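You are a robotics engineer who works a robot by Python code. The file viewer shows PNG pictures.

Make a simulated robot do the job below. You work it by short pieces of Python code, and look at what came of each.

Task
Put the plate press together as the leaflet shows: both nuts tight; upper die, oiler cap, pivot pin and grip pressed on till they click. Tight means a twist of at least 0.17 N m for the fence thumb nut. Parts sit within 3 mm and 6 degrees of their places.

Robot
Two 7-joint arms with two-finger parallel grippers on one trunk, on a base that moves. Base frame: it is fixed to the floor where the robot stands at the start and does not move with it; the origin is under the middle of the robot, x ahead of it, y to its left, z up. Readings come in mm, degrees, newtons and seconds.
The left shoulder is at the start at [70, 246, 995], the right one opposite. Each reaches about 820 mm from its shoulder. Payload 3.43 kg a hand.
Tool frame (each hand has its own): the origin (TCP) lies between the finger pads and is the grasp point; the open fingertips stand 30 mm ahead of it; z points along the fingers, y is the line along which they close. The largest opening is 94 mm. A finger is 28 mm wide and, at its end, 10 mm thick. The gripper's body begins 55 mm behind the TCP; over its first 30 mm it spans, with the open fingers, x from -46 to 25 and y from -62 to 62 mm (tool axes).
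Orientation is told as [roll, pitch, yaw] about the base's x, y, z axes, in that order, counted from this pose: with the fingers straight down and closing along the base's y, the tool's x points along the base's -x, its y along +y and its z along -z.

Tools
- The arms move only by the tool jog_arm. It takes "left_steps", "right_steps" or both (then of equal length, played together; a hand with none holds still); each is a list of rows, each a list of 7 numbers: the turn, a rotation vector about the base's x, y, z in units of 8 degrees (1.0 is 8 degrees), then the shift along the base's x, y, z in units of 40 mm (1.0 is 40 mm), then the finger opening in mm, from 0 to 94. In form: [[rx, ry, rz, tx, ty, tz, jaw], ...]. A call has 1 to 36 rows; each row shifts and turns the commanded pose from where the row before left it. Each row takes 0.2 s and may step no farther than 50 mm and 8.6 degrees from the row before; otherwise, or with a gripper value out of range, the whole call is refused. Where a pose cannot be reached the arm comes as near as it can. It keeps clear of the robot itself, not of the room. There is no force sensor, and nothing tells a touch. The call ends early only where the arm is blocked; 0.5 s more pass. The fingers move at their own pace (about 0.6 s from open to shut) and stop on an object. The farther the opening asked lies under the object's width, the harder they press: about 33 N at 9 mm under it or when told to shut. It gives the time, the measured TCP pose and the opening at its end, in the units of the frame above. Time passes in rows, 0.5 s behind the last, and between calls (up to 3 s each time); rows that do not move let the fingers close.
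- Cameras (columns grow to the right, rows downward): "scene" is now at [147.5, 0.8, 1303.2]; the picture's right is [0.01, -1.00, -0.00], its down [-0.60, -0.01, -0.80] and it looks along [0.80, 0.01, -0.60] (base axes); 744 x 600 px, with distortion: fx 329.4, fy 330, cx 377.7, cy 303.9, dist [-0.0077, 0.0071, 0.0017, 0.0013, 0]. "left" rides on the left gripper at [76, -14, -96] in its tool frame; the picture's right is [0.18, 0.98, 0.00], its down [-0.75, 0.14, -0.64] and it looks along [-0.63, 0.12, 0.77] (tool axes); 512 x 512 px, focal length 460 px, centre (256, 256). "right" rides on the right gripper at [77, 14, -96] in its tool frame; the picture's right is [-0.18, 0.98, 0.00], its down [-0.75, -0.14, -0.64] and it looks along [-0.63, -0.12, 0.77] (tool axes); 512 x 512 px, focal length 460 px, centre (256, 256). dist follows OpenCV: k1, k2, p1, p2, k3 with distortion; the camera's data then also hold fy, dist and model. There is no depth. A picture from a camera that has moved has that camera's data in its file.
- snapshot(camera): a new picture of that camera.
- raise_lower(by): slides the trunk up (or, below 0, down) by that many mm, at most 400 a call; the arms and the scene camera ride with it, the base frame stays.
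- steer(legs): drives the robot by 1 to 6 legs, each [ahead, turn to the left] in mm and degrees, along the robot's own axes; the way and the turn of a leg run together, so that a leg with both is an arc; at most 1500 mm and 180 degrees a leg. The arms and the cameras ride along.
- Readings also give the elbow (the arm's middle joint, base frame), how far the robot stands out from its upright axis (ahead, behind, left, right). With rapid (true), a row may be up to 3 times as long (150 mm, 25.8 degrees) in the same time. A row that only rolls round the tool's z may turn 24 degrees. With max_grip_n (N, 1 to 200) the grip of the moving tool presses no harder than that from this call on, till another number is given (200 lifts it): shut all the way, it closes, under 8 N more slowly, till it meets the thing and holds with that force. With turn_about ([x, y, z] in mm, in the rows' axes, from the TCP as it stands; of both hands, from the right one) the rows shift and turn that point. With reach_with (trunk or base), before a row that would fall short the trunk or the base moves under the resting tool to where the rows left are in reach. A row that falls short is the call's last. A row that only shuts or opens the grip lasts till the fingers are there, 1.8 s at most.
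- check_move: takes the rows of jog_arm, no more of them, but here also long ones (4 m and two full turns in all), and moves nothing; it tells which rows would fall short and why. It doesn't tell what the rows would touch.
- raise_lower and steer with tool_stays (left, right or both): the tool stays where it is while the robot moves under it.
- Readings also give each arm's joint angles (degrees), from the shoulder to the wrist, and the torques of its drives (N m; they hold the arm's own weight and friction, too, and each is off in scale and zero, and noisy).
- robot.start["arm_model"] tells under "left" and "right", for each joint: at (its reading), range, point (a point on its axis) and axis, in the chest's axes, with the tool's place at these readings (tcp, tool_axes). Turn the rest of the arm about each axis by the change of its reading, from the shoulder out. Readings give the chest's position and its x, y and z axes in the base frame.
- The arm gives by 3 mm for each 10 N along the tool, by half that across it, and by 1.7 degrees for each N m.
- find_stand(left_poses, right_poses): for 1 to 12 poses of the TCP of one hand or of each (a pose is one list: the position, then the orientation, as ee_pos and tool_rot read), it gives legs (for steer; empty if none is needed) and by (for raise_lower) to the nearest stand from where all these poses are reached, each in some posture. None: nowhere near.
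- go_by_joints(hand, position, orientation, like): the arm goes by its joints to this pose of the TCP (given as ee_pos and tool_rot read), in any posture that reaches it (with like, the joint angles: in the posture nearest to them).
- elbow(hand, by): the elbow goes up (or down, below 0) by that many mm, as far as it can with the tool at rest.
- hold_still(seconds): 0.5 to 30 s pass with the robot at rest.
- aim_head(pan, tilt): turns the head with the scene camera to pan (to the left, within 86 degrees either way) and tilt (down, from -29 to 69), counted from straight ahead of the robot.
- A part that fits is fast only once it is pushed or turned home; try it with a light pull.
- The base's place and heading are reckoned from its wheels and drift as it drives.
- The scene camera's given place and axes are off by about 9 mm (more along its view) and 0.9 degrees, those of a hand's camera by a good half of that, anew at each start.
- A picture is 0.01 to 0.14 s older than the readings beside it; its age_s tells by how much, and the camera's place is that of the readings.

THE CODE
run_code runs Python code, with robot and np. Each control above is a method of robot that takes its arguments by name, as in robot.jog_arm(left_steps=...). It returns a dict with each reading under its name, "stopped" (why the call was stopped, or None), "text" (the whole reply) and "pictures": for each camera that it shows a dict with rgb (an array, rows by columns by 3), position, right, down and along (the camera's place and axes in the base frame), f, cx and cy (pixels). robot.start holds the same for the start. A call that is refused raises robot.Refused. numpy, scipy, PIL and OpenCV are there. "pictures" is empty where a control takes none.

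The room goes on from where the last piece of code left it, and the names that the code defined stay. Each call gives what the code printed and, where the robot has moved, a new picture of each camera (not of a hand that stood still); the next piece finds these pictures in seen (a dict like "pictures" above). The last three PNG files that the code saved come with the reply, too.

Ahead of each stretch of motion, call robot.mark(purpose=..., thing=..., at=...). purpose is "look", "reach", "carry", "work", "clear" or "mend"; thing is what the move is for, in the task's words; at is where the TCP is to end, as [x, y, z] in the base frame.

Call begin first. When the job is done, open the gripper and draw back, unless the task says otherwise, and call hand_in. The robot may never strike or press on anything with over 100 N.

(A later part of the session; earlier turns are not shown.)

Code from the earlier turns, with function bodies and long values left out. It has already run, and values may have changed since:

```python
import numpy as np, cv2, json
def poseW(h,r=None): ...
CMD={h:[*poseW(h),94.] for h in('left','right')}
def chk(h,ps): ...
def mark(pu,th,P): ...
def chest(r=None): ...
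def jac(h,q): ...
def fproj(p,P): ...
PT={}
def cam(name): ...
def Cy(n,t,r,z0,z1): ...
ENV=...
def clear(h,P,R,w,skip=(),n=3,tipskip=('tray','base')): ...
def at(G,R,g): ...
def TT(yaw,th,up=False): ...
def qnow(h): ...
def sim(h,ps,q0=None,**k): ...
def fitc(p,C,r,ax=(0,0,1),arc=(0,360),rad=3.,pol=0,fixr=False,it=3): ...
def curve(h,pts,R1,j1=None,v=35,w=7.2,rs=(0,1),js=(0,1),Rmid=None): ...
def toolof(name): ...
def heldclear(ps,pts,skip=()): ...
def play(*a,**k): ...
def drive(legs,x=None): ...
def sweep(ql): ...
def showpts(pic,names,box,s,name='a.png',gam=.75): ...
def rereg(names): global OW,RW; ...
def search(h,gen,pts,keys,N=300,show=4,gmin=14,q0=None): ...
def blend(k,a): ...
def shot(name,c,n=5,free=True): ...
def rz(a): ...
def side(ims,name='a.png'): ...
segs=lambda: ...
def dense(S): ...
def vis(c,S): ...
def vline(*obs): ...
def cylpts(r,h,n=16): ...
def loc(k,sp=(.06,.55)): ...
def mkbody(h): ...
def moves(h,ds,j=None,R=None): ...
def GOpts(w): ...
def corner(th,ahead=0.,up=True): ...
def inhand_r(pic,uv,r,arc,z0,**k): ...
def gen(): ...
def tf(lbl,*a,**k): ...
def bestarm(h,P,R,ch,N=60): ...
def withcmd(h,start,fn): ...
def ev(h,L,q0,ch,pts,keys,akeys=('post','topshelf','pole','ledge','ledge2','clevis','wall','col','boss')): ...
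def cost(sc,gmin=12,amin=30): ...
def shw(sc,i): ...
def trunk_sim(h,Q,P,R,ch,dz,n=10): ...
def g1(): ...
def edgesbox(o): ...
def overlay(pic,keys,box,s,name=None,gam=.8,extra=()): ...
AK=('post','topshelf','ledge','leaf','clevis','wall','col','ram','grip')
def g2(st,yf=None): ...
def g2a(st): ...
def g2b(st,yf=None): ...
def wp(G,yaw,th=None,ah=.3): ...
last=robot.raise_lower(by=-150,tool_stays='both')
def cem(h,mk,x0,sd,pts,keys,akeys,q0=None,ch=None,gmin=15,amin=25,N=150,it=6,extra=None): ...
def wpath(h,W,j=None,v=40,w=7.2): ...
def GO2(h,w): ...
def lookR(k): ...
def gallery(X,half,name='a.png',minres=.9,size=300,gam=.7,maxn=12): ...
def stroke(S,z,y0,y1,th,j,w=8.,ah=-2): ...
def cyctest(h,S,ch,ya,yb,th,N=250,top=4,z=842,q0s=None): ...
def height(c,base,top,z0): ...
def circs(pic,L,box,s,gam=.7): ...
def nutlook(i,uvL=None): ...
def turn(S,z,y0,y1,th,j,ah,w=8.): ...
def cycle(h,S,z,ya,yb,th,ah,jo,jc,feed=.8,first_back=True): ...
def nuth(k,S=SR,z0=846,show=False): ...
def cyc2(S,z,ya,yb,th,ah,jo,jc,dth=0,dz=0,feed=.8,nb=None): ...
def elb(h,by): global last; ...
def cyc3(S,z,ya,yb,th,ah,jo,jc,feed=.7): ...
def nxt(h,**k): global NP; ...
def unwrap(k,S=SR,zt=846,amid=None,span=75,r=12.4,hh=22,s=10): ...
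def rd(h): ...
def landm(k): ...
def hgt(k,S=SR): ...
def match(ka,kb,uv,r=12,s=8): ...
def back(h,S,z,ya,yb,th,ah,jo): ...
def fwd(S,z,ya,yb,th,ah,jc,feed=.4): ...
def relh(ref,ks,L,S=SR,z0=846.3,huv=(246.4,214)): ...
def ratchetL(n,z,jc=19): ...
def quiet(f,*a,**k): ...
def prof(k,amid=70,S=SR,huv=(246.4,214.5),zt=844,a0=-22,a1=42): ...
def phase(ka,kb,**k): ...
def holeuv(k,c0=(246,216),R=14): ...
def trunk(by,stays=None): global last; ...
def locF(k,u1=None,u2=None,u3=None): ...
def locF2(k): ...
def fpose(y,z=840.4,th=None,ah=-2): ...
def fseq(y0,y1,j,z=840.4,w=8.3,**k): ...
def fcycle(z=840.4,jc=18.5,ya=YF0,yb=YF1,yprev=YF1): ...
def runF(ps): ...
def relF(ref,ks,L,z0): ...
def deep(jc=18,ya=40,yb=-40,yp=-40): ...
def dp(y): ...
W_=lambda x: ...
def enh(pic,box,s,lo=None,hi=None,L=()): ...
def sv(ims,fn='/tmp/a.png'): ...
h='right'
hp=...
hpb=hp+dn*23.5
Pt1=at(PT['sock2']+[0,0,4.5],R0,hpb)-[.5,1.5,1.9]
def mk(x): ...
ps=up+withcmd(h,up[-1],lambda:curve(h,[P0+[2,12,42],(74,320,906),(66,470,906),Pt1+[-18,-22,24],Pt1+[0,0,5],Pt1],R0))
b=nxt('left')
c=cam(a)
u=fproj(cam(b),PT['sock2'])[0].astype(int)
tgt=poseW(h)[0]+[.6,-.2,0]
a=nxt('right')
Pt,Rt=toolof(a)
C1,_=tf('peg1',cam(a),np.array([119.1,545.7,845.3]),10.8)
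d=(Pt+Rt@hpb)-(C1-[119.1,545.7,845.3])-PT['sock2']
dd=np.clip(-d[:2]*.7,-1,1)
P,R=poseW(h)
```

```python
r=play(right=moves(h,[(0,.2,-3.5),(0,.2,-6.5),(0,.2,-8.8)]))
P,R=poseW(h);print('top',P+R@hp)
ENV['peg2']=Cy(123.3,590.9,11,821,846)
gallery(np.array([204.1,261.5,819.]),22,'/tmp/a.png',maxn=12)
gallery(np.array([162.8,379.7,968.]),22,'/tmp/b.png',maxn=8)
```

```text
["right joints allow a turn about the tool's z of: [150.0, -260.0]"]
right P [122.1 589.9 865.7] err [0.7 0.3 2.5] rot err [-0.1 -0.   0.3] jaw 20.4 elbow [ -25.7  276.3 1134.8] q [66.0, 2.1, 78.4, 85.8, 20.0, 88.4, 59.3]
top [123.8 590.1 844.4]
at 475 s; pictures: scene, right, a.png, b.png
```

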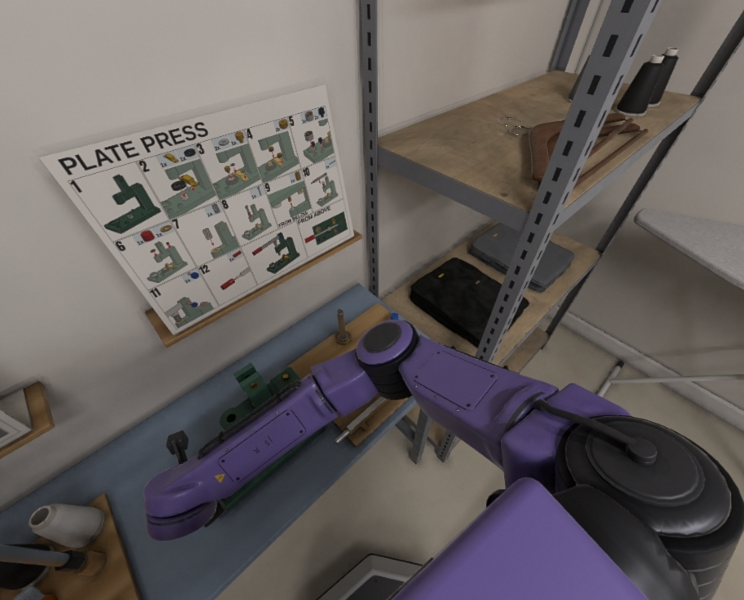

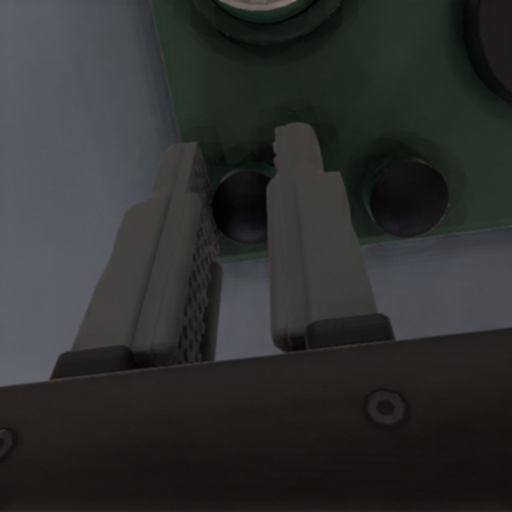

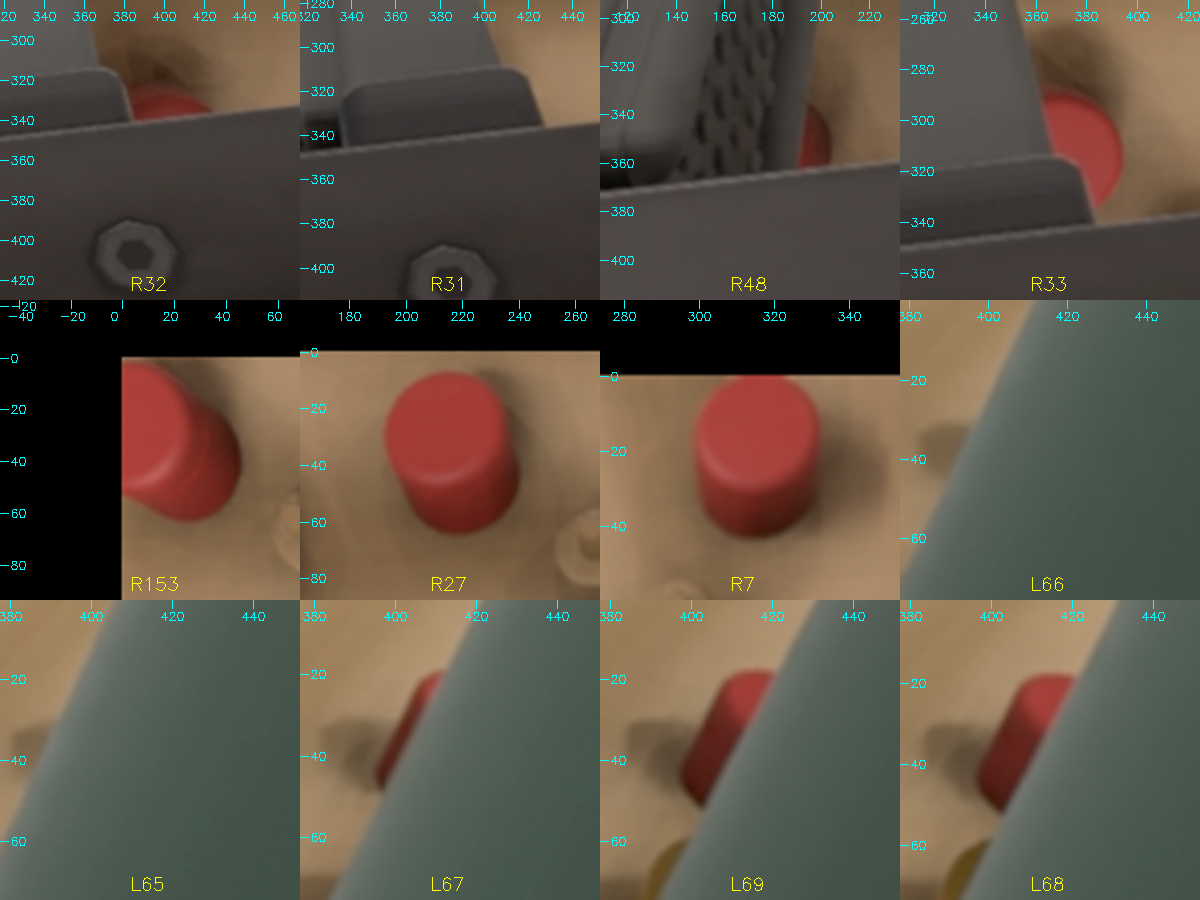

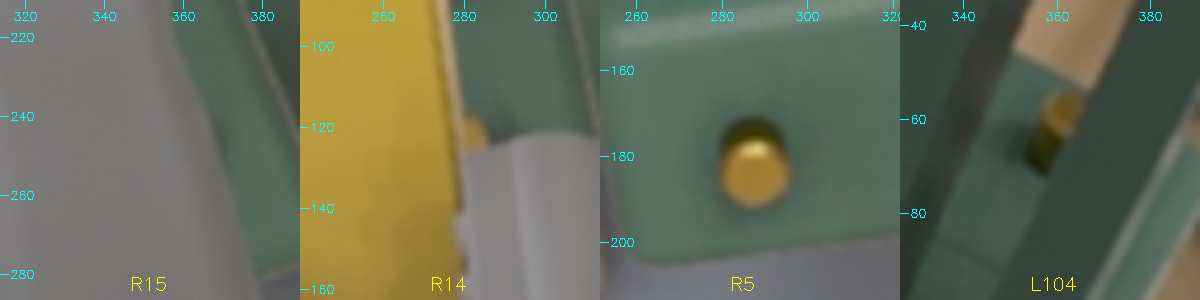

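```python
for y in (-30,-15,0,15,30,45):
    for t in (30,38):
        P,R=wp((204.1,261.5,814.8),y,t,1);P2,R2=wp((162.8,379.7,966),y,t,1)
        print(y,t,clear(h,P,R,28,('cap',),3),'|',clear(h,P2,R2,28,('oiler','col'),2))
```

```text
-30 30 [(-4.5, 'wpeg*'), (9.6, 'seat*'), (16.1, 'bench*')] | [(-9.2, 'clevis'), (2.7, 'arm*')]
-30 38 [(-4.6, 'wpeg*'), (7.4, 'seat*'), (10.7, 'col')] | [(-8.4, 'clevis'), (2.8, 'arm*')]
-15 30 [(-0.6, 'wpeg*'), (4.1, 'seat*'), (16.1, 'bench*')] | [(-3.1, 'clevis'), (2.3, 'arm*')]
-15 38 [(-1.3, 'wpeg*'), (2.7, 'seat*'), (16.2, 'bench*')] | [(-1.3, 'clevis'), (2.4, 'arm*')]
0 30 [(1.9, 'seat*'), (3.8, 'wpeg*'), (16.1, 'bench*')] | [(0.8, 'clevis'), (2.3, 'arm*')]
0 38 [(1.0, 'seat*'), (2.5, 'wpeg*'), (16.2, 'bench*')] | [(2.4, 'arm*'), (5.5, 'clevis')]
15 30 [(2.3, 'seat*'), (8.1, 'wpeg*'), (16.1, 'bench*')] | [(2.3, 'arm*'), (6.9, 'clevis')]
15 38 [(2.3, 'seat*'), (6.3, 'wpeg*'), (16.2, 'bench*')] | [(2.4, 'arm*'), (8.5, 'clevis*')]
30 30 [(1.8, 'seat*'), (11.6, 'wpeg*'), (16.1, 'bench*')] | [(3.1, 'arm*'), (6.9, 'clevis*')]
30 38 [(1.8, 'seat*'), (9.4, 'wpeg*'), (16.2, 'bench*')] | [(3.1, 'arm*'), (8.0, 'clevis*')]
45 30 [(-0.8, 'seat*'), (15.2, 'wpeg*'), (16.1, 'bench*')] | [(5.8, 'arm*'), (6.2, 'clevis*')]
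45 38 [(-0.2, 'seat*'), (13.2, 'wpeg*'), (16.2, 'bench*')] | [(6.3, 'arm*'), (7.7, 'clevis*')]
at 475 s; pictures: none, as the robot has not moved
```

```python
P0,R0,_=CMD[h]
Pg,Rg=wp((204.1,261.5,814.8),22,36,1)
rel=[(P0+[0,0,-.8],R0,13.),(P0+[0,0,1.5],R0,28.)]
def mk(x):
    return withcmd(h,rel[-1],lambda:curve(h,[P0+[-4,0,24],(x[0],x[1],x[2]),(x[3],x[4],x[5]),Pg+[-14,2,36],Pg+[0,0,14]],Rg,28,rs=(.05,x[6])))
keys=['col','arm','boss','clevis','nutF','ldieP','lever','grip','ram','fenceB','peg1','cupP']
def ex(sc,X,L): return 0
ps=cem(h,mk,[80,520,910,100,300,910,.8],[10,20,10,15,20,10,.05],GO2(h,28),keys,AK,gmin=16,amin=30,N=80,it=5)
q1=sim(h,rel+ps+[(Pg,Rg,26)],skip=('cap','peg2','sock2'))
sim(h,rel+ps,skip=('cap','peg2','sock2','peg1','sock1','seat','wpeg'))
print(len(ps));chk(h,rel+ps+[(Pg,Rg,26)])
```

```text
14.0 [83.1, 494.3, 916.5, 90.9, 368.7, 910.4, 0.8] {'err': 0, 'mg': 18, 'step': 10, 'arm': 62, 'grip': 16, 'n': 14, 'body': 0, 'q': [73, 54, 71, 97, 41, 31, 30]}
 arm [(60, 'clevis', 0), (62, 'post', 14), (64, 'topshelf', 13)] grip [(3.5, 'seat*', 16), (3.8, 'peg1*', 1), (7.5, 'sock1*', 1), (8.4, 'wpeg*', 16)] arms 94 jmargin 18 end q [71, 53, 71, 95, 40, 30, 31]
 arm [(60, 'clevis', 0), (62, 'post', 14), (64, 'topshelf', 13)] grip [(14.5, 'col*', 10), (18.4, 'clevis', 5), (24.2, 'cupring*', 0), (27.0, 'cupP*', 0)] arms 94 jmargin 18 end q [73, 54, 71, 97, 41, 31, 30]
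14
every row is in reach
at 475 s; pictures: scene
```

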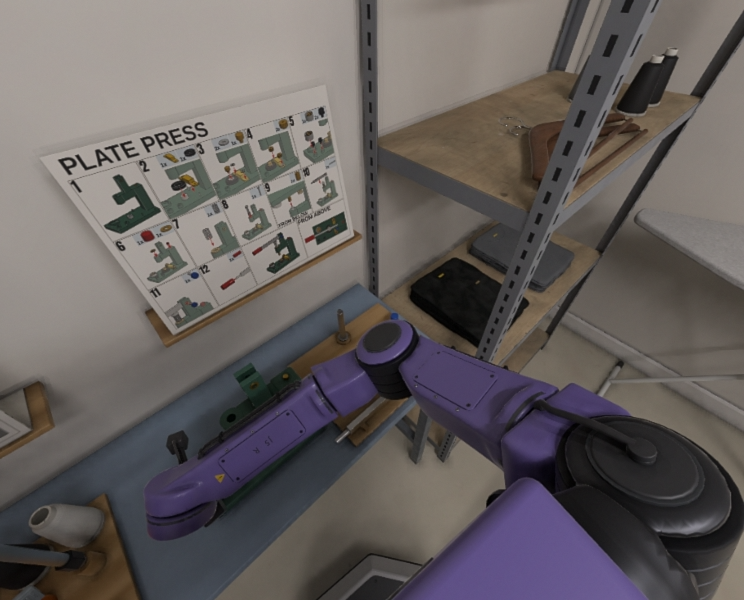

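```python
ps=mk([78,494,916,86,350,910,.8])
sim(h,rel+ps,skip=('cap','peg2','sock2','peg1','sock1','seat','wpeg'))
r=play(right=rel[:1])
mark('clear','peg',P0+[-4,0,24]);r=play(right=rel[1:])
mark('reach','oiler cap',Pg)
r=play(right=ps)
a=nxt('right');b=nxt('left');print(a,b)
c=cam(a);C,r_=tf('cap',c,PT['cap'],8.65)
Pt,Rt=toolof(a);G=Pt+Rt@corner(36,1);print('corner',G,'need',C-G)
u2=fproj(cam(a),C)[0].astype(int)
sv([enh(a,[u2[0]-70,u2[1]-70,u2[0]+70,u2[1]+70],5,L=[(C,8.65)]),enh(b,[u[0]-45,u[1]-55,u[0]+55,u[1]+30],8,5,130)])
```

```text
arm [(60, 'clevis', 0), (61, 'post', 14), (63, 'topshelf', 14)] grip [(23.0, 'clevis', 5), (24.2, 'cupring*', 0), (25.1, 'col*', 10), (27.0, 'cupP*', 0)] arms 94 jmargin 17 end q [74, 54, 70, 97, 41, 31, 30]
["right joints allow a turn about the tool's z of: [150.0, -260.0]"]
right P [122.1 589.9 865.7] err [0.7 0.3 3.3] rot err [-0.1 -0.   0.3] jaw 20.4 elbow [ -25.7  276.3 1134.8] q [66.0, 2.1, 78.3, 85.8, 20.0, 88.4, 59.3]
["right joints allow a turn about the tool's z of: [150.0, -260.0]"]
right P [121.8 590.1 866.2] err [0.3 0.5 1.5] rot err [-0.1 -0.   0.3] jaw 28.6 elbow [ -25.7  276.3 1134.8] q [66.1, 2.1, 78.3, 86.0, 20.0, 88.5, 59.3]
["right joints allow a turn about the tool's z of: [190.0, -360.0]"]
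right P [197.4 261.8 863. ] err [-0.3  2.8  2.3] rot err [-0.1 -0.   0.4] jaw 28.6 elbow [-142.7   52.8 1191.1] q [73.2, 54.4, 71.6, 98.0, 41.8, 32.1, 28.5]
R168 L169
cap [204.5 260.4 824.9] 8.89 0.17 [263.8 213.2]
corner [204.3 262.9 831.2] need [ 0.2 -2.5 -6.3]
at 479 s; pictures: scene, right, a.png
```

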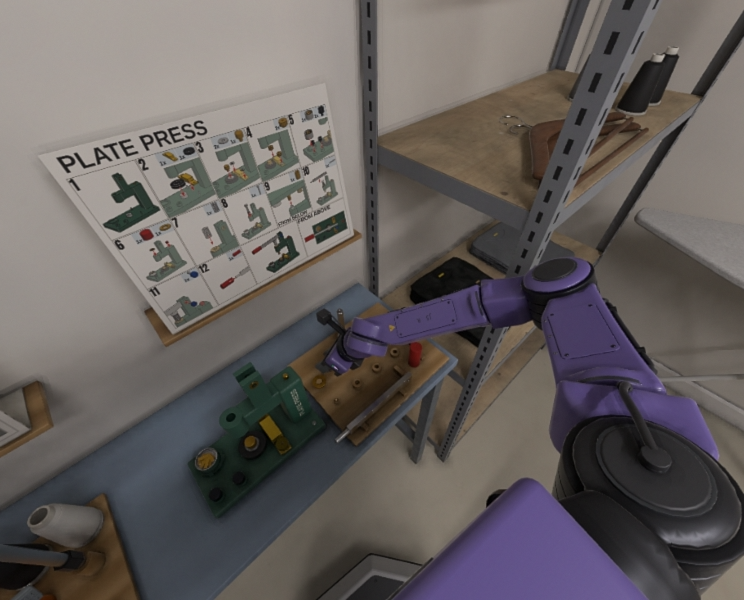

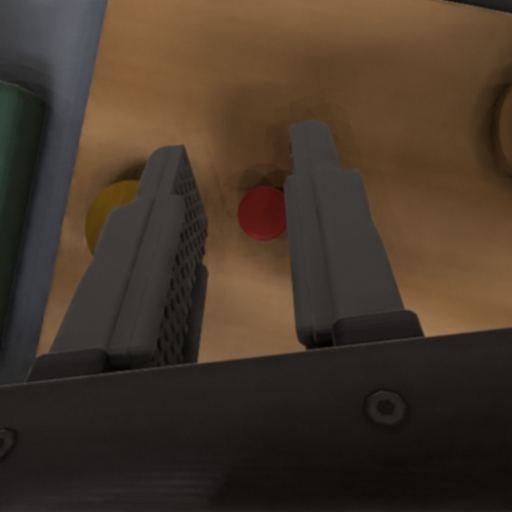

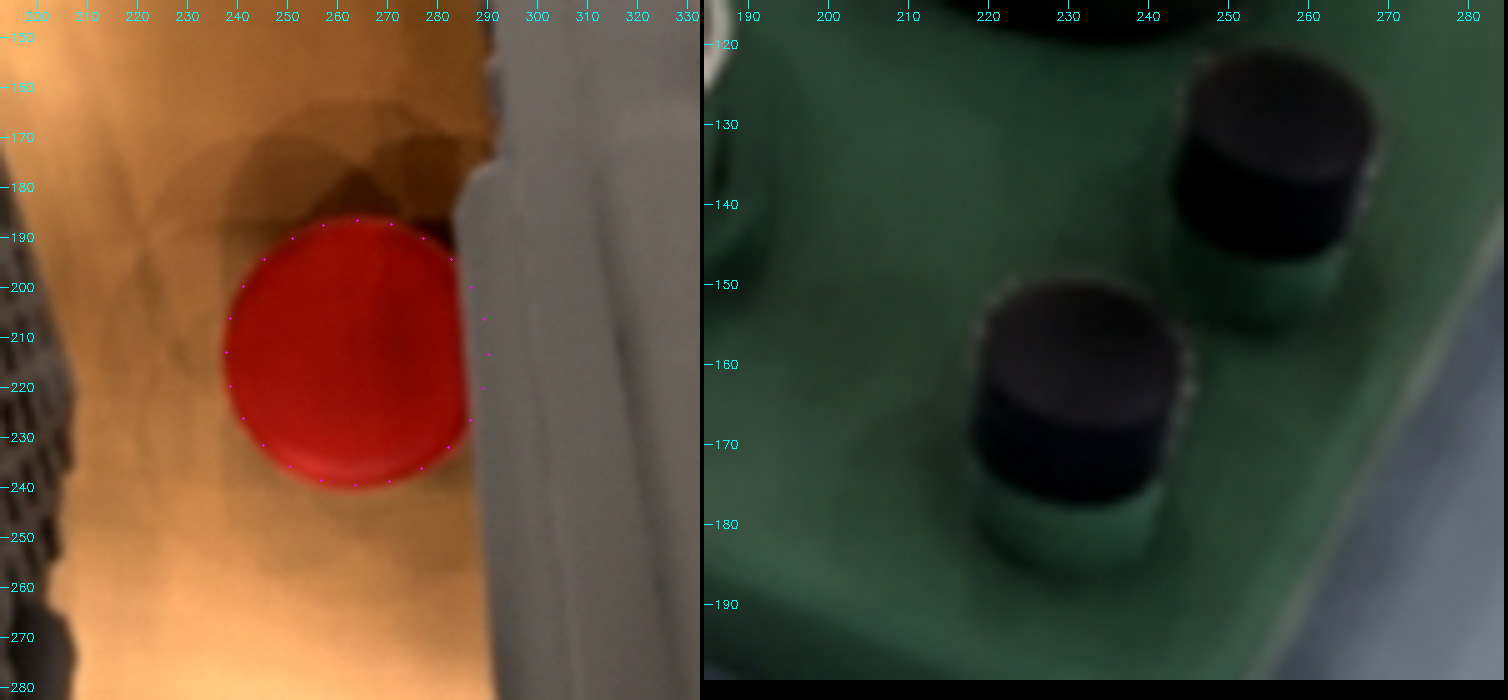

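```python
ps=moves(h,[(-.2,-1.4,-5),(-.2,-1.4,-11),(-.2,-1.4,-15.6)],27)
r=play(right=ps)
a=nxt('right');C,r_=tf('cap',cam(a),C,8.8);Pt,Rt=toolof(a);G=Pt+Rt@corner(36,1);print('corner',G,'need',C-G,'tool',Rt.T@np.r_[(C-G)[:2],0])
```

```text
["right joints allow a turn about the tool's z of: [190.0, -360.0]"]
right P [197.2 258.8 846.4] err [-0.3  1.3  1.3] rot err [-0.1 -0.1  0.3] jaw 27.0 elbow [-139.6   55.9 1181. ] q [71.2, 53.4, 71.5, 95.9, 40.5, 30.2, 29.9]
cap [205.  259.8 824.9] 8.94 0.16 [253.6 207.1]
corner [203.7 260.6 814. ] need [ 1.3 -0.9 10.9] tool [0.7 1.3 0.5]
at 480 s; pictures: scene, right
```

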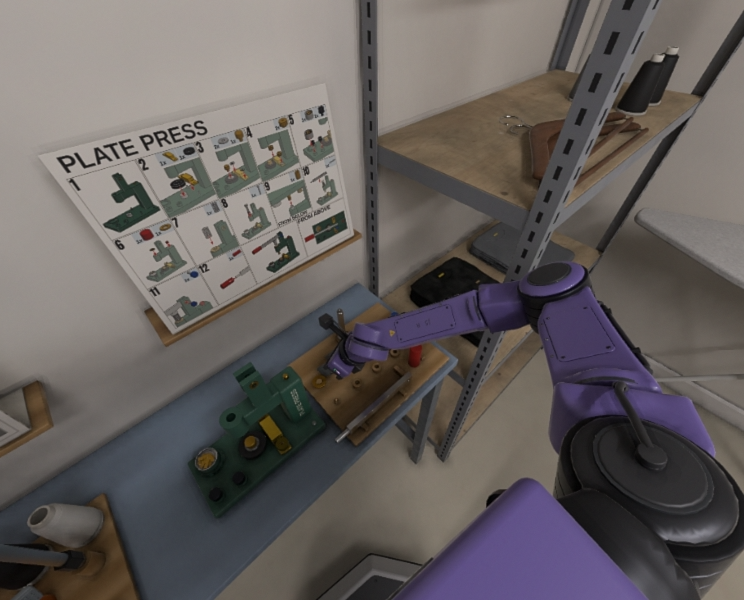

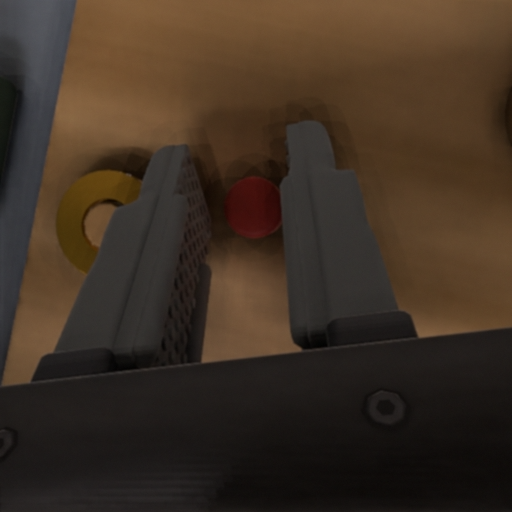

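```python
ps=moves(h,[(.7,-.9,.8)],22)+moves(h,[(.7,-.9,.8)]*3,6)
r=play(right=ps)
a=nxt('right');C,r_=tf('cap',cam(a),C,8.8);Pt,Rt=toolof(a);hk=Rt.T@(C-Pt);print('in hand',hk,'corner',Pt+Rt@corner(36,1))
u2=fproj(cam(a),C)[0].astype(int)
sv([enh(a,[u2[0]-50,u2[1]-50,u2[0]+50,u2[1]+50],6,L=[(C,r_)])])
```

```text
["right joints allow a turn about the tool's z of: [190.0, -360.0]"]
right P [197.  258.2 846.8] err [-1.3  1.6  0.9] rot err [-0.1 -0.1  0.3] jaw 17.1 elbow [-136.3   55.9 1186.1] q [71.5, 53.4, 71.4, 95.7, 41.0, 30.1, 29.6]
cap [205.3 259.7 824.9] 9.0 0.12 [250.5 208.2]
in hand [-6.5  0.3 21.8] corner [204.5 259.7 814.6]
at 481 s; pictures: scene, right, a.png
```

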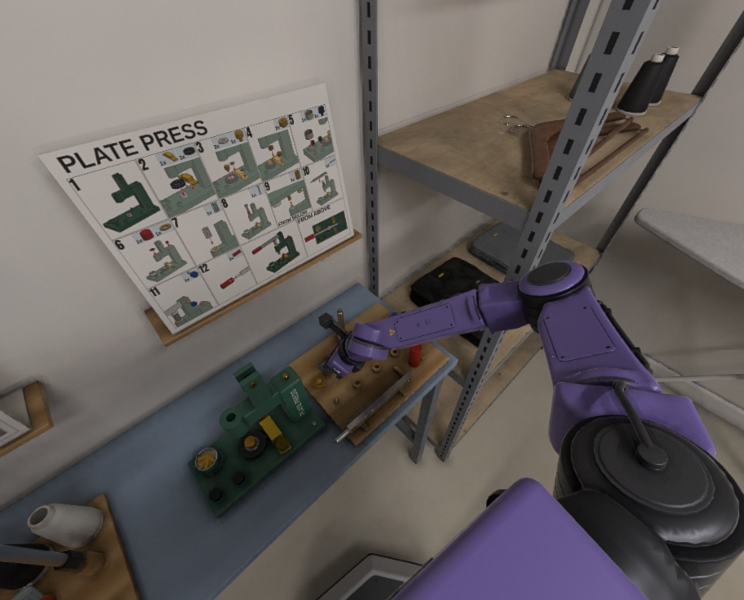

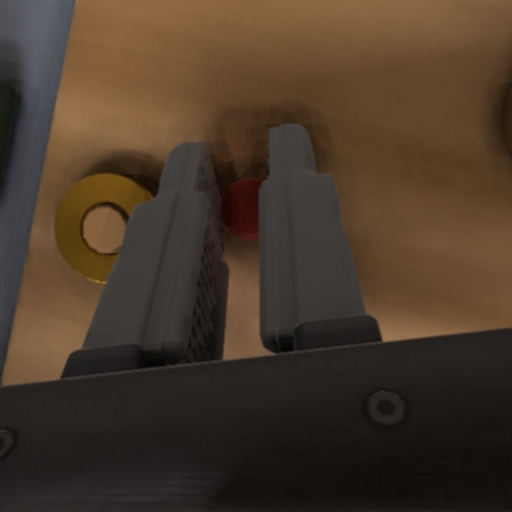

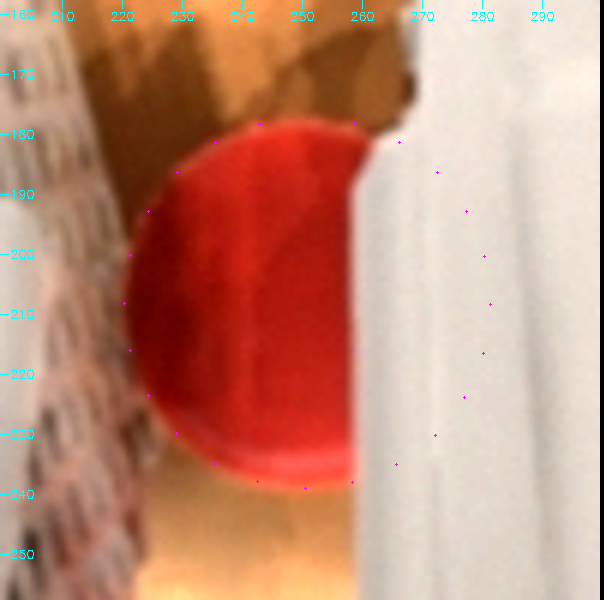

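```python
P0,R0,_=CMD[h];dn=R0.T@np.array([0,0,-1.]);hkb=hk+dn*13.1
R1=TT(30,36,True);hd=np.array([np.cos(np.radians(30)),np.sin(np.radians(30)),0])
Pk=at(PT['oiler']+[0,0,5],R1,hkb)
Pv=Pk-hd*19
cappts=np.array([hk+dn*d+R0.T@np.array([x,y,0]) for d,rr in((0,9),(13,9)) for x,y in((rr,0),(-rr,0),(0,rr),(0,-rr))])
up=moves(h,[(0,0,12)])
ps=up+withcmd(h,up[-1],lambda:curve(h,[P0+[-8,4,60],(160,290,985),Pv+[-4,-22,6],Pv],R1,rs=(.2,.9)))
sim(h,ps+[(Pk,R1,6),(Pk+[0,0,-15],R1,28)],skip=('cap','oiler','seat','wpeg'),w=18);sim(h,ps,skip=('cap','oiler','seat','wpeg'),w=18);heldclear(ps[1:],cappts,('cap',));chk(h,ps);print(len(ps),Pk)
```

```text
arm [(56, 'post', 9), (58, 'topshelf', 9), (108, 'col', 0)] grip [(2.1, 'col*', 10), (6.6, 'arm*', 10), (12.2, 'clevis*', 9), (27.4, 'bench*', 0)] arms 320 jmargin 18 end q [89, 54, 73, 121, 41, 54, 29]
 arm [(59, 'post', 8), (60, 'topshelf', 8), (108, 'col', 0)] grip [(17.1, 'col*', 8), (21.7, 'clevis*', 8), (26.0, 'arm*', 8), (27.4, 'bench*', 0)] arms 328 jmargin 18 end q [91, 58, 74, 125, 42, 55, 27]
 held [(7.6, 'oiler', 7), (15.1, 'col', 7), (29.2, 'arm', 7), (36.4, 'wpeg', 0)]
every row is in reach
9 [ 156.1  376.2 1012.6]
at 481 s; pictures: scene
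```

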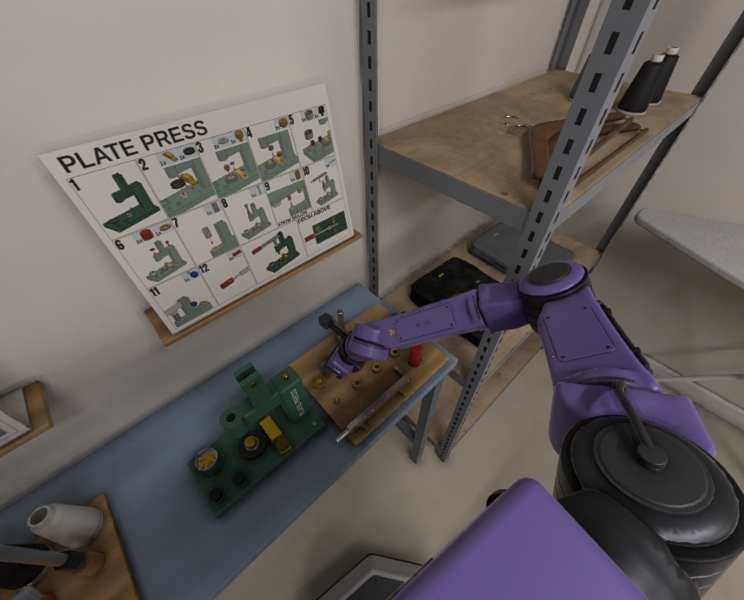

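```python
mark('carry','oiler cap',Pk+[0,0,-15])
r=play(right=ps)
a=nxt('right');print(a)
c=cam(a);Co,ro=tf('oiler',c,PT['oiler'],5)
Pt,Rt=toolof(a);print('cap bottom',Pt+Rt@hkb)
sv([enh(a,[130,60,380,300],4,L=[(PT['oiler'],5),(PT['oiler']-[0,0,10],5),(Pt+Rt@hk,9)])])
```

```text
["right joints allow a turn about the tool's z of: [190.0, -360.0]"]
right P [ 139.2  369.1 1014.7] err [-0.5  2.4  2.1] rot err [-0.1 -0.1  0.2] jaw 17.1 elbow [-143.6   43.6 1247.7] q [90.3, 57.5, 73.9, 125.5, 42.2, 55.3, 27.1]
R172
oiler [162.6 378.6 973. ] 4.44 0.18 [254.2 155.1]
cap bottom [146.3 370.8 979.1]
at 484 s; pictures: scene, right, a.png
```

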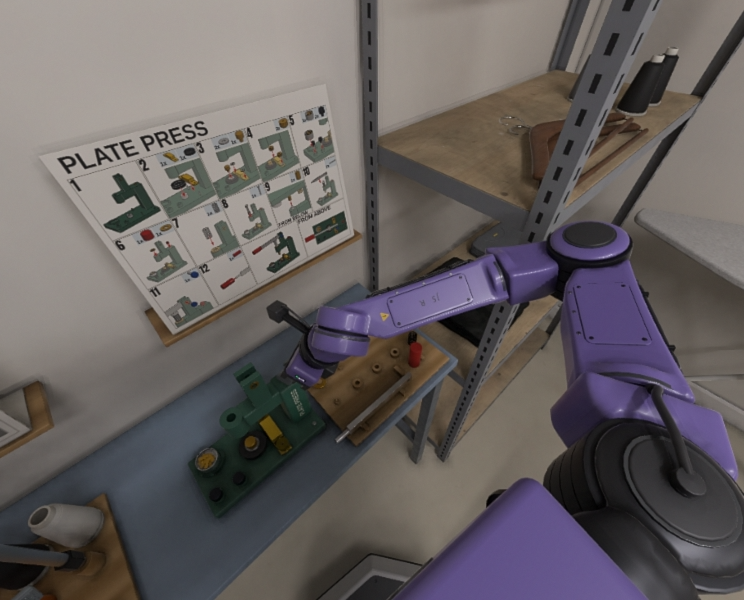

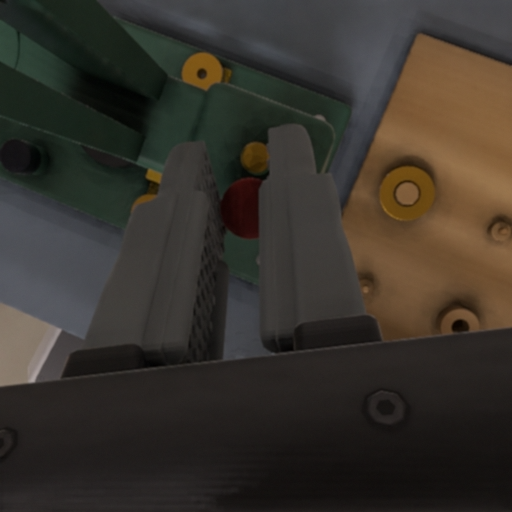

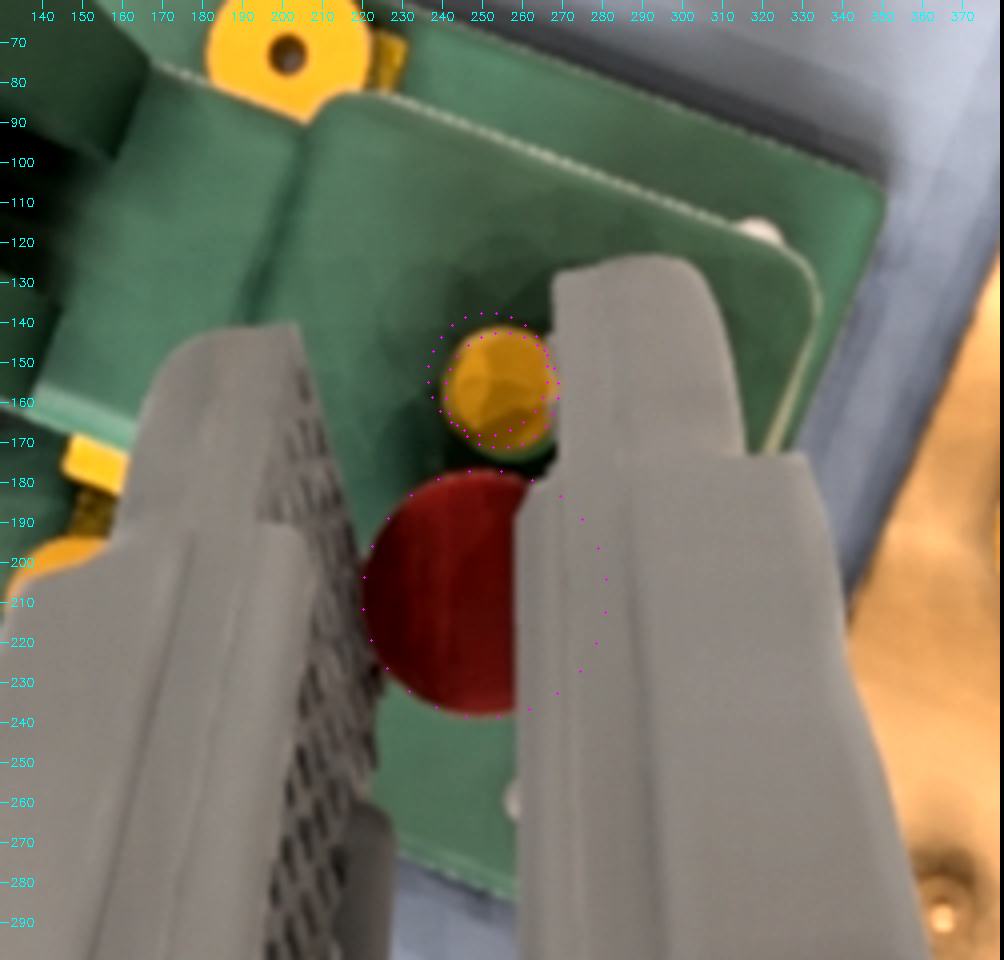

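```python
def rect(pic,z,n0,n1,t0,t1,res=.2):
    c=cam(pic);N=np.arange(n1,n0,-res);Tt=np.arange(t1,t0,-res);X=np.stack([*np.meshgrid(N,Tt,indexing='ij'),np.full((len(N),len(Tt)),z)],-1)
    U=fproj(c,X.reshape(-1,3)).reshape(len(N),len(Tt),2).astype(np.float32)
    return cv2.remap(np.ascontiguousarray(c['rgb']).astype(np.uint8),U[...,0],U[...,1],cv2.INTER_CUBIC)
def pmatch(A,Bp,z,n0,n1,t0,t1,s=3,res=.1):
    "where the patch of A's plane appears in B's frame (shift n,t)"
    ta=cv2.cvtColor(rect(A,z,n0,n1,t0,t1,res),cv2.COLOR_RGB2GRAY).astype(np.float32);tb=cv2.cvtColor(rect(Bp,z,n0-s,n1+s,t0-s,t1+s,res),cv2.COLOR_RGB2GRAY).astype(np.float32)
    m=cv2.matchTemplate(tb,ta,cv2.TM_CCOEFF_NORMED);y,x=np.unravel_index(m.argmax(),m.shape);return np.array([s-y*res,s-x*res]),round(float(m.max()),2)
aref=a
Cn,_=tf('nutR',c,PT['nutRc'],12.7);Cs,rs_=tf('seat',c,PT['seat'],17)
Co=np.array([162.5,378.6,973.])
d=Co-(Pt+Rt@hkb);print(d)
dd=np.array([d[0]-.6,d[1]+.6,-2.5])
r=play(right=moves(h,[dd*[.55,.55,.2],dd*[.9,.9,.7],dd]))
a=nxt('right');c=cam(a);Pt,Rt=toolof(a)
tf('nutR',c,Cn,12.7);tf('seat',c,Cs,17);print('cap bottom',Pt+Rt@hkb,'off',Pt+Rt@hkb-Co)
sv([rect(aref,963,130,200,345,440,.15),rect(a,963,130,200,345,440,.15)])
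```

```text
nutR [208.6 448.4 842.6] 12.6 0.03 [201.6  73.2]
seat [187.9 303.5 824.4] 17.13 0.13 [406.3 193.2]
[16.2  7.8 -6.1]
["right joints allow a turn about the tool's z of: [190.0, -360.0]"]
right P [ 155.7  376.7 1011.9] err [0.4 1.7 1.8] rot err [-0.1 -0.1  0.2] jaw 17.1 elbow [-127.8   52.5 1246.1] q [90.0, 54.1, 74.3, 122.0, 43.1, 54.9, 27.1]
nutR [209.5 448.4 842.6] 12.58 0.03 [204.7 101. ]
seat [188.9 303.7 824.4] 17.09 0.15 [410.  220.5]
cap bottom [162.3 379.3 976.4] off [-0.2  0.7  3.4]
at 485 s; pictures: scene, right, a.png
```

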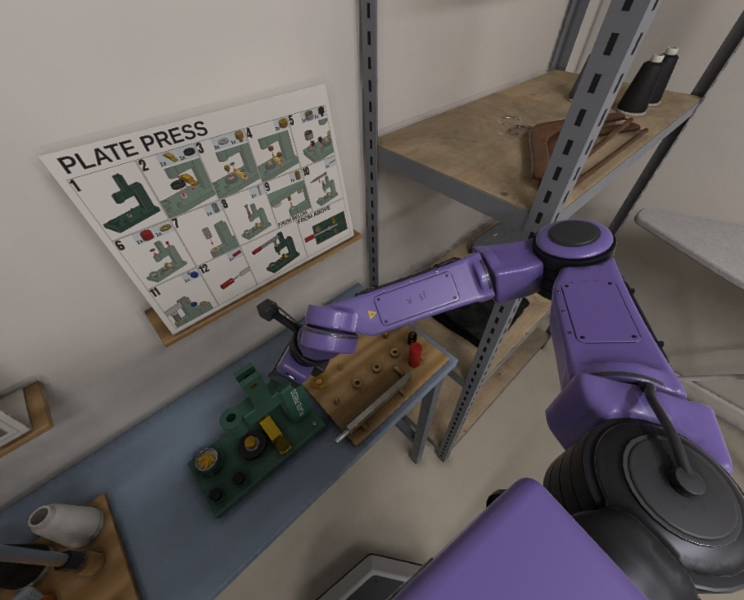

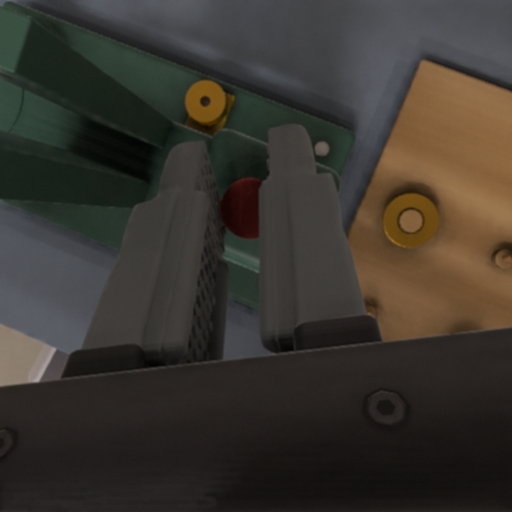

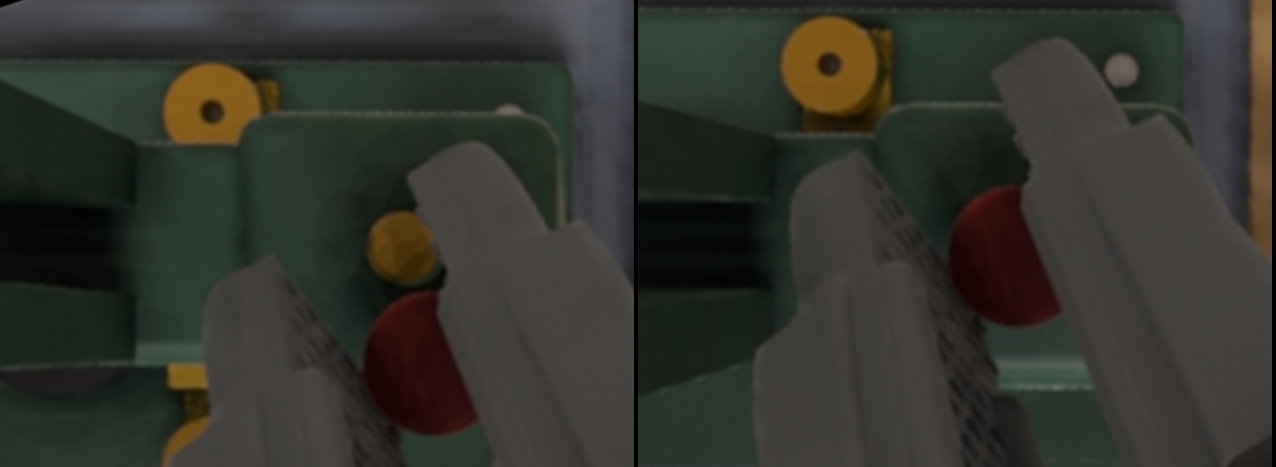

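```python
r=play(right=moves(h,[(1.3,-.2,-1),(1.3,-.2,-2)]))
a3=nxt('right');c=cam(a3);Pt,Rt=toolof(a3)
Cn3,_=tf('nutR',c,Cn,12.7);Cs3,_=tf('seat',c,Cs,17);sh=(Cn3-Cn+Cs3-Cs)/2+[.25,.15,0];print('cap bottom',Pt+Rt@hkb,'off',Pt+Rt@hkb-Co-sh)
sv([rect(a,963,130,200,345,440,.15),rect(a3,963,130,200,345,440,.15)])
```

```text
["right joints allow a turn about the tool's z of: [190.0, -360.0]"]
right P [ 156.8  377.8 1009.9] err [0.2 3.  1.8] rot err [-0.1 -0.1  0.2] jaw 17.1 elbow [-123.6   54.6 1246.4] q [89.8, 53.9, 74.2, 121.7, 43.0, 54.6, 27.2]
nutR [209.2 448.7 842.6] 12.59 0.01 [202.6 101.7]
seat [188.6 304.  824.4] 17.09 0.18 [409.3 222. ]
cap bottom [163.1 379.4 974.6] off [-0.2  0.3  1.6]
at 485 s; pictures: scene, a.png
```

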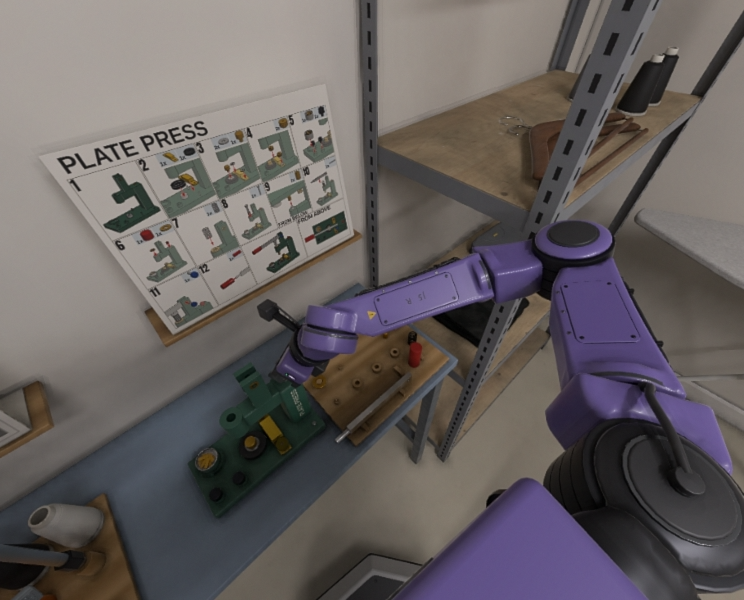

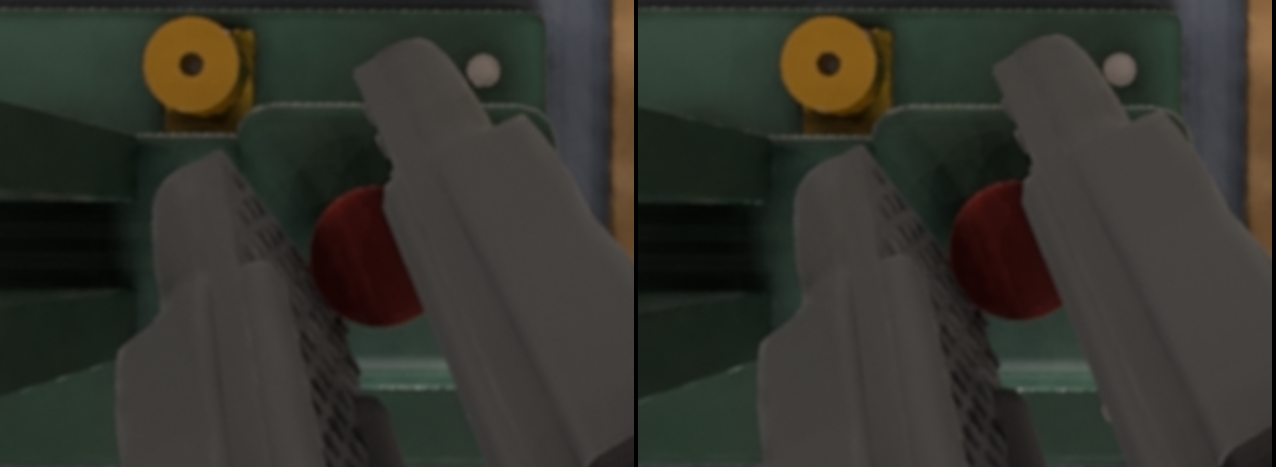

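```python
mark('work','oiler cap',CMD[h][0]+[0,0,-11])
print(last['right_joint torques'] if 'right_joint torques' in last else [k for k in last if 'right' in k])
r=play(right=moves(h,[(0,.2,-2),(0,.3,-4),(0,.3,-6),(0,.3,-8)]))
def capst():
    a=nxt('right');c=cam(a);Pt,Rt=toolof(a);Ck,rk,e=fitc(c,Pt+Rt@hk,9.0);print(a,'cap px',fproj(c,Ck)[0].round(2),'r',round(rk,2),'bottom z',(Pt+Rt@hkb).round(2),'read',(poseW(h)[0]+poseW(h)[1]@hkb).round(2));return a
a4=capst()
```

```text
[9.38, -0.52, 12.43, 0.78, -0.35, -0.74, 0.05]
["right joints allow a turn about the tool's z of: [190.0, -360.0]"]
right P [ 156.8  376.1 1003.3] err [0.2 0.9 3.2] rot err [-0.1  0.   0.3] jaw 17.1 elbow [-125.8   55.3 1241.1] q [89.1, 53.5, 73.8, 121.1, 42.2, 54.1, 27.7]
R175 cap px [249.7 207.7] r 8.91 bottom z [163.4 378.7 967.4] read [163.5 379.5 968.7]
at 486 s; pictures: scene, right
```

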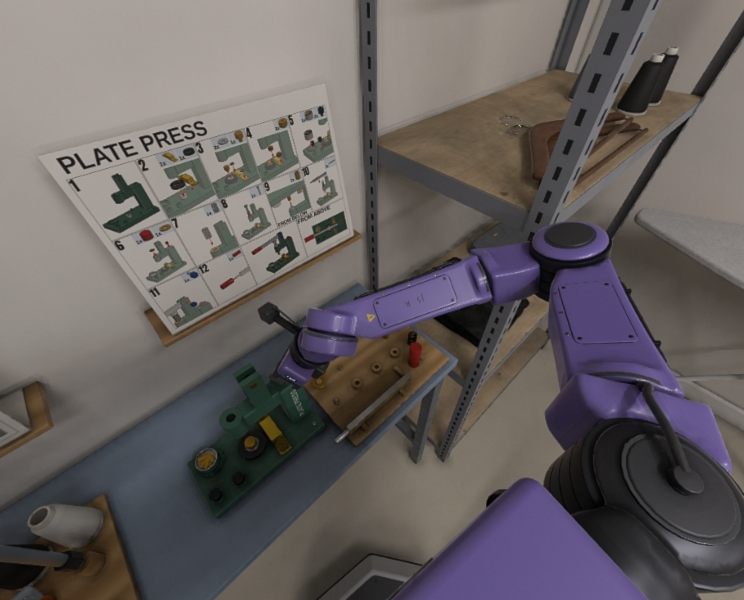

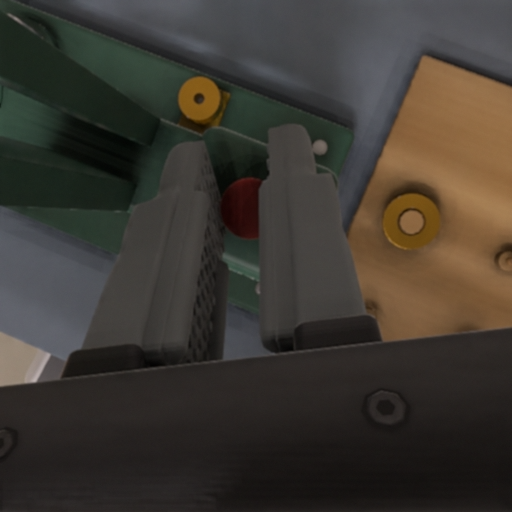

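```python
print(last['right_joint torques'] if 'right_joint torques' in last else '')
TK=[k for k in last if 'right' in k and 'torq' in k][0]
r=play(right=moves(h,[(0,0,-2),(0,0,-4)]));print(last[TK]);a5=capst()
```

```text
[9.82, -1.23, 12.73, 0.84, -0.27, -1.03, -0.02]
["right joints allow a turn about the tool's z of: [190.0, -360.0]"]
right P [156.3 376.2 999. ] err [-0.3  1.1  2.9] rot err [-0.1 -0.2  0.3] jaw 17.1 elbow [-124.1   53.5 1240.9] q [88.7, 53.6, 73.6, 121.0, 41.7, 53.5, 28.0]
[8.4, -0.17, 10.72, 0.67, -0.15, -0.69, 0.02]
R176 cap px [249.8 207.7] r 8.94 bottom z [163.6 378.6 963.6] read [163.1 379.7 964.4]
at 487 s; pictures: scene
```

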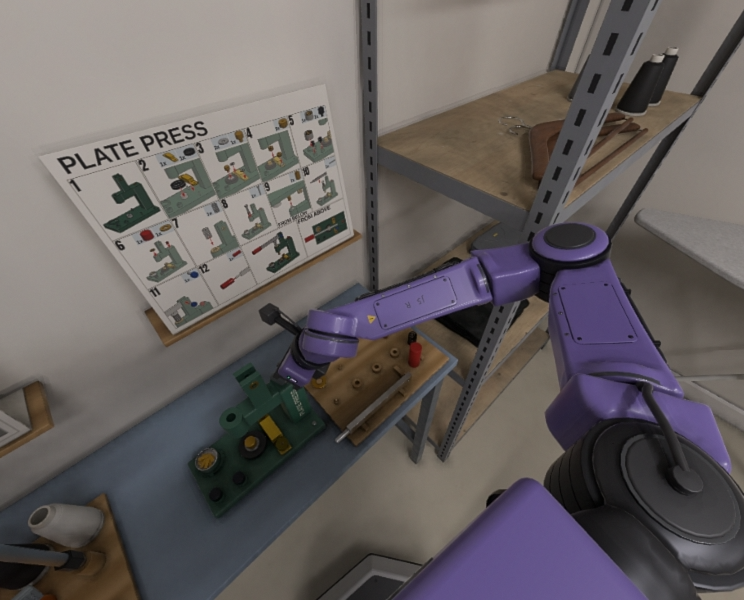

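```python
def force(h,tau0,q=None,tau=None):
    q=qnow(h) if q is None else q;c,M=chest();t,Rt,J=jac(h,q);tau=np.array(last[h+'_joint torques'] if tau is None else tau)
    F=np.linalg.lstsq(J[:3].T,tau-np.array(tau0),rcond=None)[0];return (M@F).round(1)
tau0=[9.82,-1.23,12.73,0.84,-0.27,-1.03,-0.02]
print(force(h,tau0))
r=play(right=moves(h,[(0,0,-2),(0,0,-4)]));print(last[TK],force(h,tau0));a5=capst()
```

```text
[-2.2 -2.5 -2.5]
["right joints allow a turn about the tool's z of: [190.0, -360.0]"]
right P [155.1 375.5 999. ] err [-1.6  0.3  6.9] rot err [-0.  -0.5  0.3] jaw 17.1 elbow [-124.6   53.1 1242.7] q [88.4, 53.6, 73.5, 121.0, 41.0, 53.3, 28.5]
[6.68, -1.59, 6.71, 1.11, 0.42, 0.0, -0.04] [-2.8 -0.6 -9.1]
R177 cap px [249.9 207.7] r 8.93 bottom z [162.4 378.  964.5] read [162.  379.  964.5]
at 488 s; pictures: scene
```

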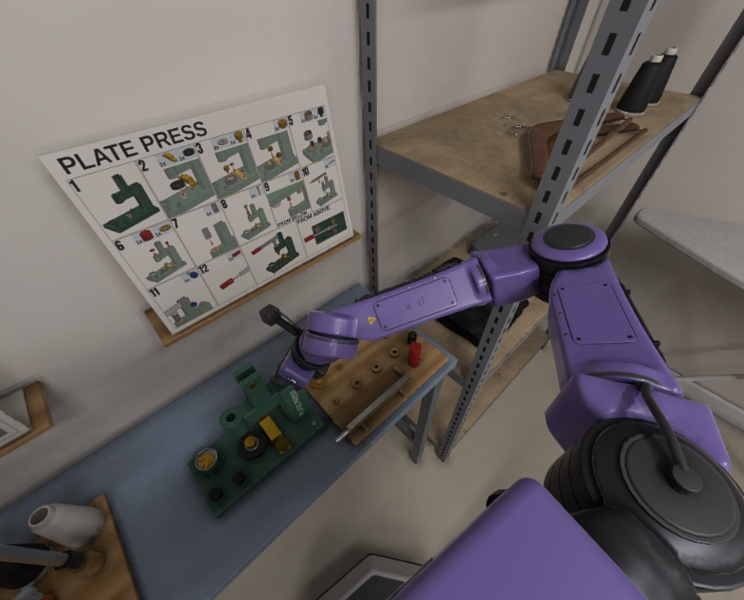

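```python
r=play(right=moves(h,[(.4,.2,-3),(.8,.4,-6)]));print(last[TK],force(h,tau0));a6=capst()
for p in (a4,a5,a6):
    c=cam(p);print(p,[fproj(c,fitc(c,X,rr)[0])[0].round(2) for X,rr in ((Cn3,12.7),(Cs3,17))])
```

```text
["right joints allow a turn about the tool's z of: [190.0, -360.0]"]
right P [155.1 375.5 999. ] err [-2.4 -0.1 12.9] rot err [-0.1 -0.9  0.3] jaw 17.1 elbow [-126.1   56.9 1240.6] q [88.3, 53.5, 73.5, 120.8, 40.7, 53.0, 28.6]
[3.38, -1.31, 1.63, 0.85, 0.7, 0.4, 0.09] [ -3.9  -1.5 -17.9]
R178 cap px [250.2 207.7] r 8.95 bottom z [162.2 377.6 964.7] read [162.3 378.9 964.5]
R175 [array([198.6,  98.1]), array([410.6, 221.4])]
R177 [array([196.1,  97.9]), array([410.5, 222.8])]
R178 [array([195.8,  98.9]), array([409.8, 223.9])]
at 488 s; pictures: scene
```

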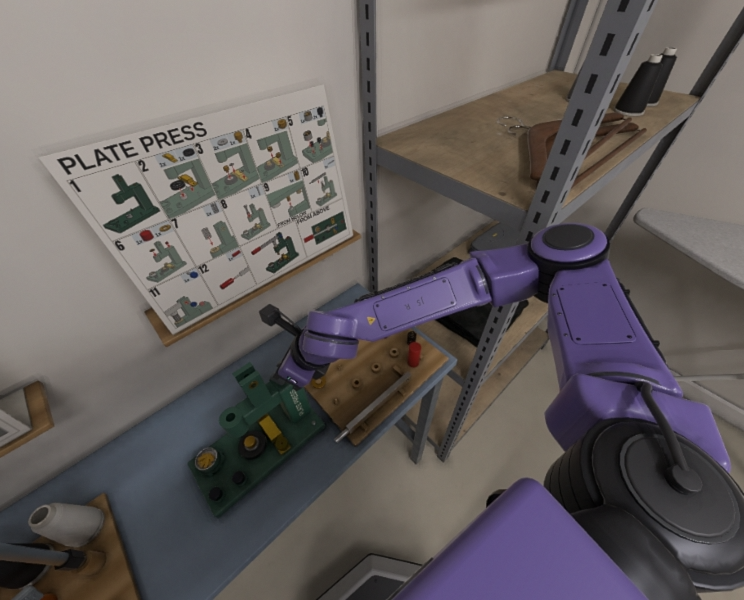

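```python
r=play(right=moves(h,[(-.4,-.1,7),(-.7,-.2,12.5),(-.7,-.2,15.5)]));print(last[TK],force(h,tau0));a7=capst()
for p in (a7,):
    c=cam(p);print(p,[fproj(c,fitc(c,X,rr)[0])[0].round(2) for X,rr in ((Cn3,12.7),(Cs3,17))])
```

```text
["right joints allow a turn about the tool's z of: [190.0, -360.0]"]
right P [ 156.2  375.3 1004.1] err [-0.5  0.   2.5] rot err [-0.1 -0.1  0.3] jaw 17.0 elbow [-127.3   56.9 1245.6] q [89.4, 53.6, 73.5, 121.3, 42.2, 54.0, 27.9]
[9.92, -0.92, 13.68, 1.44, -0.2, -1.13, 0.01] [-2.  -0.6  2.4]
R179 cap px [249.7 207.6] r 8.91 bottom z [163.2 378.5 968.2] read [162.9 378.8 969.5]
R179 [array([199.1,  98.4]), array([410.4, 221.2])]
at 489 s; pictures: scene, right
```

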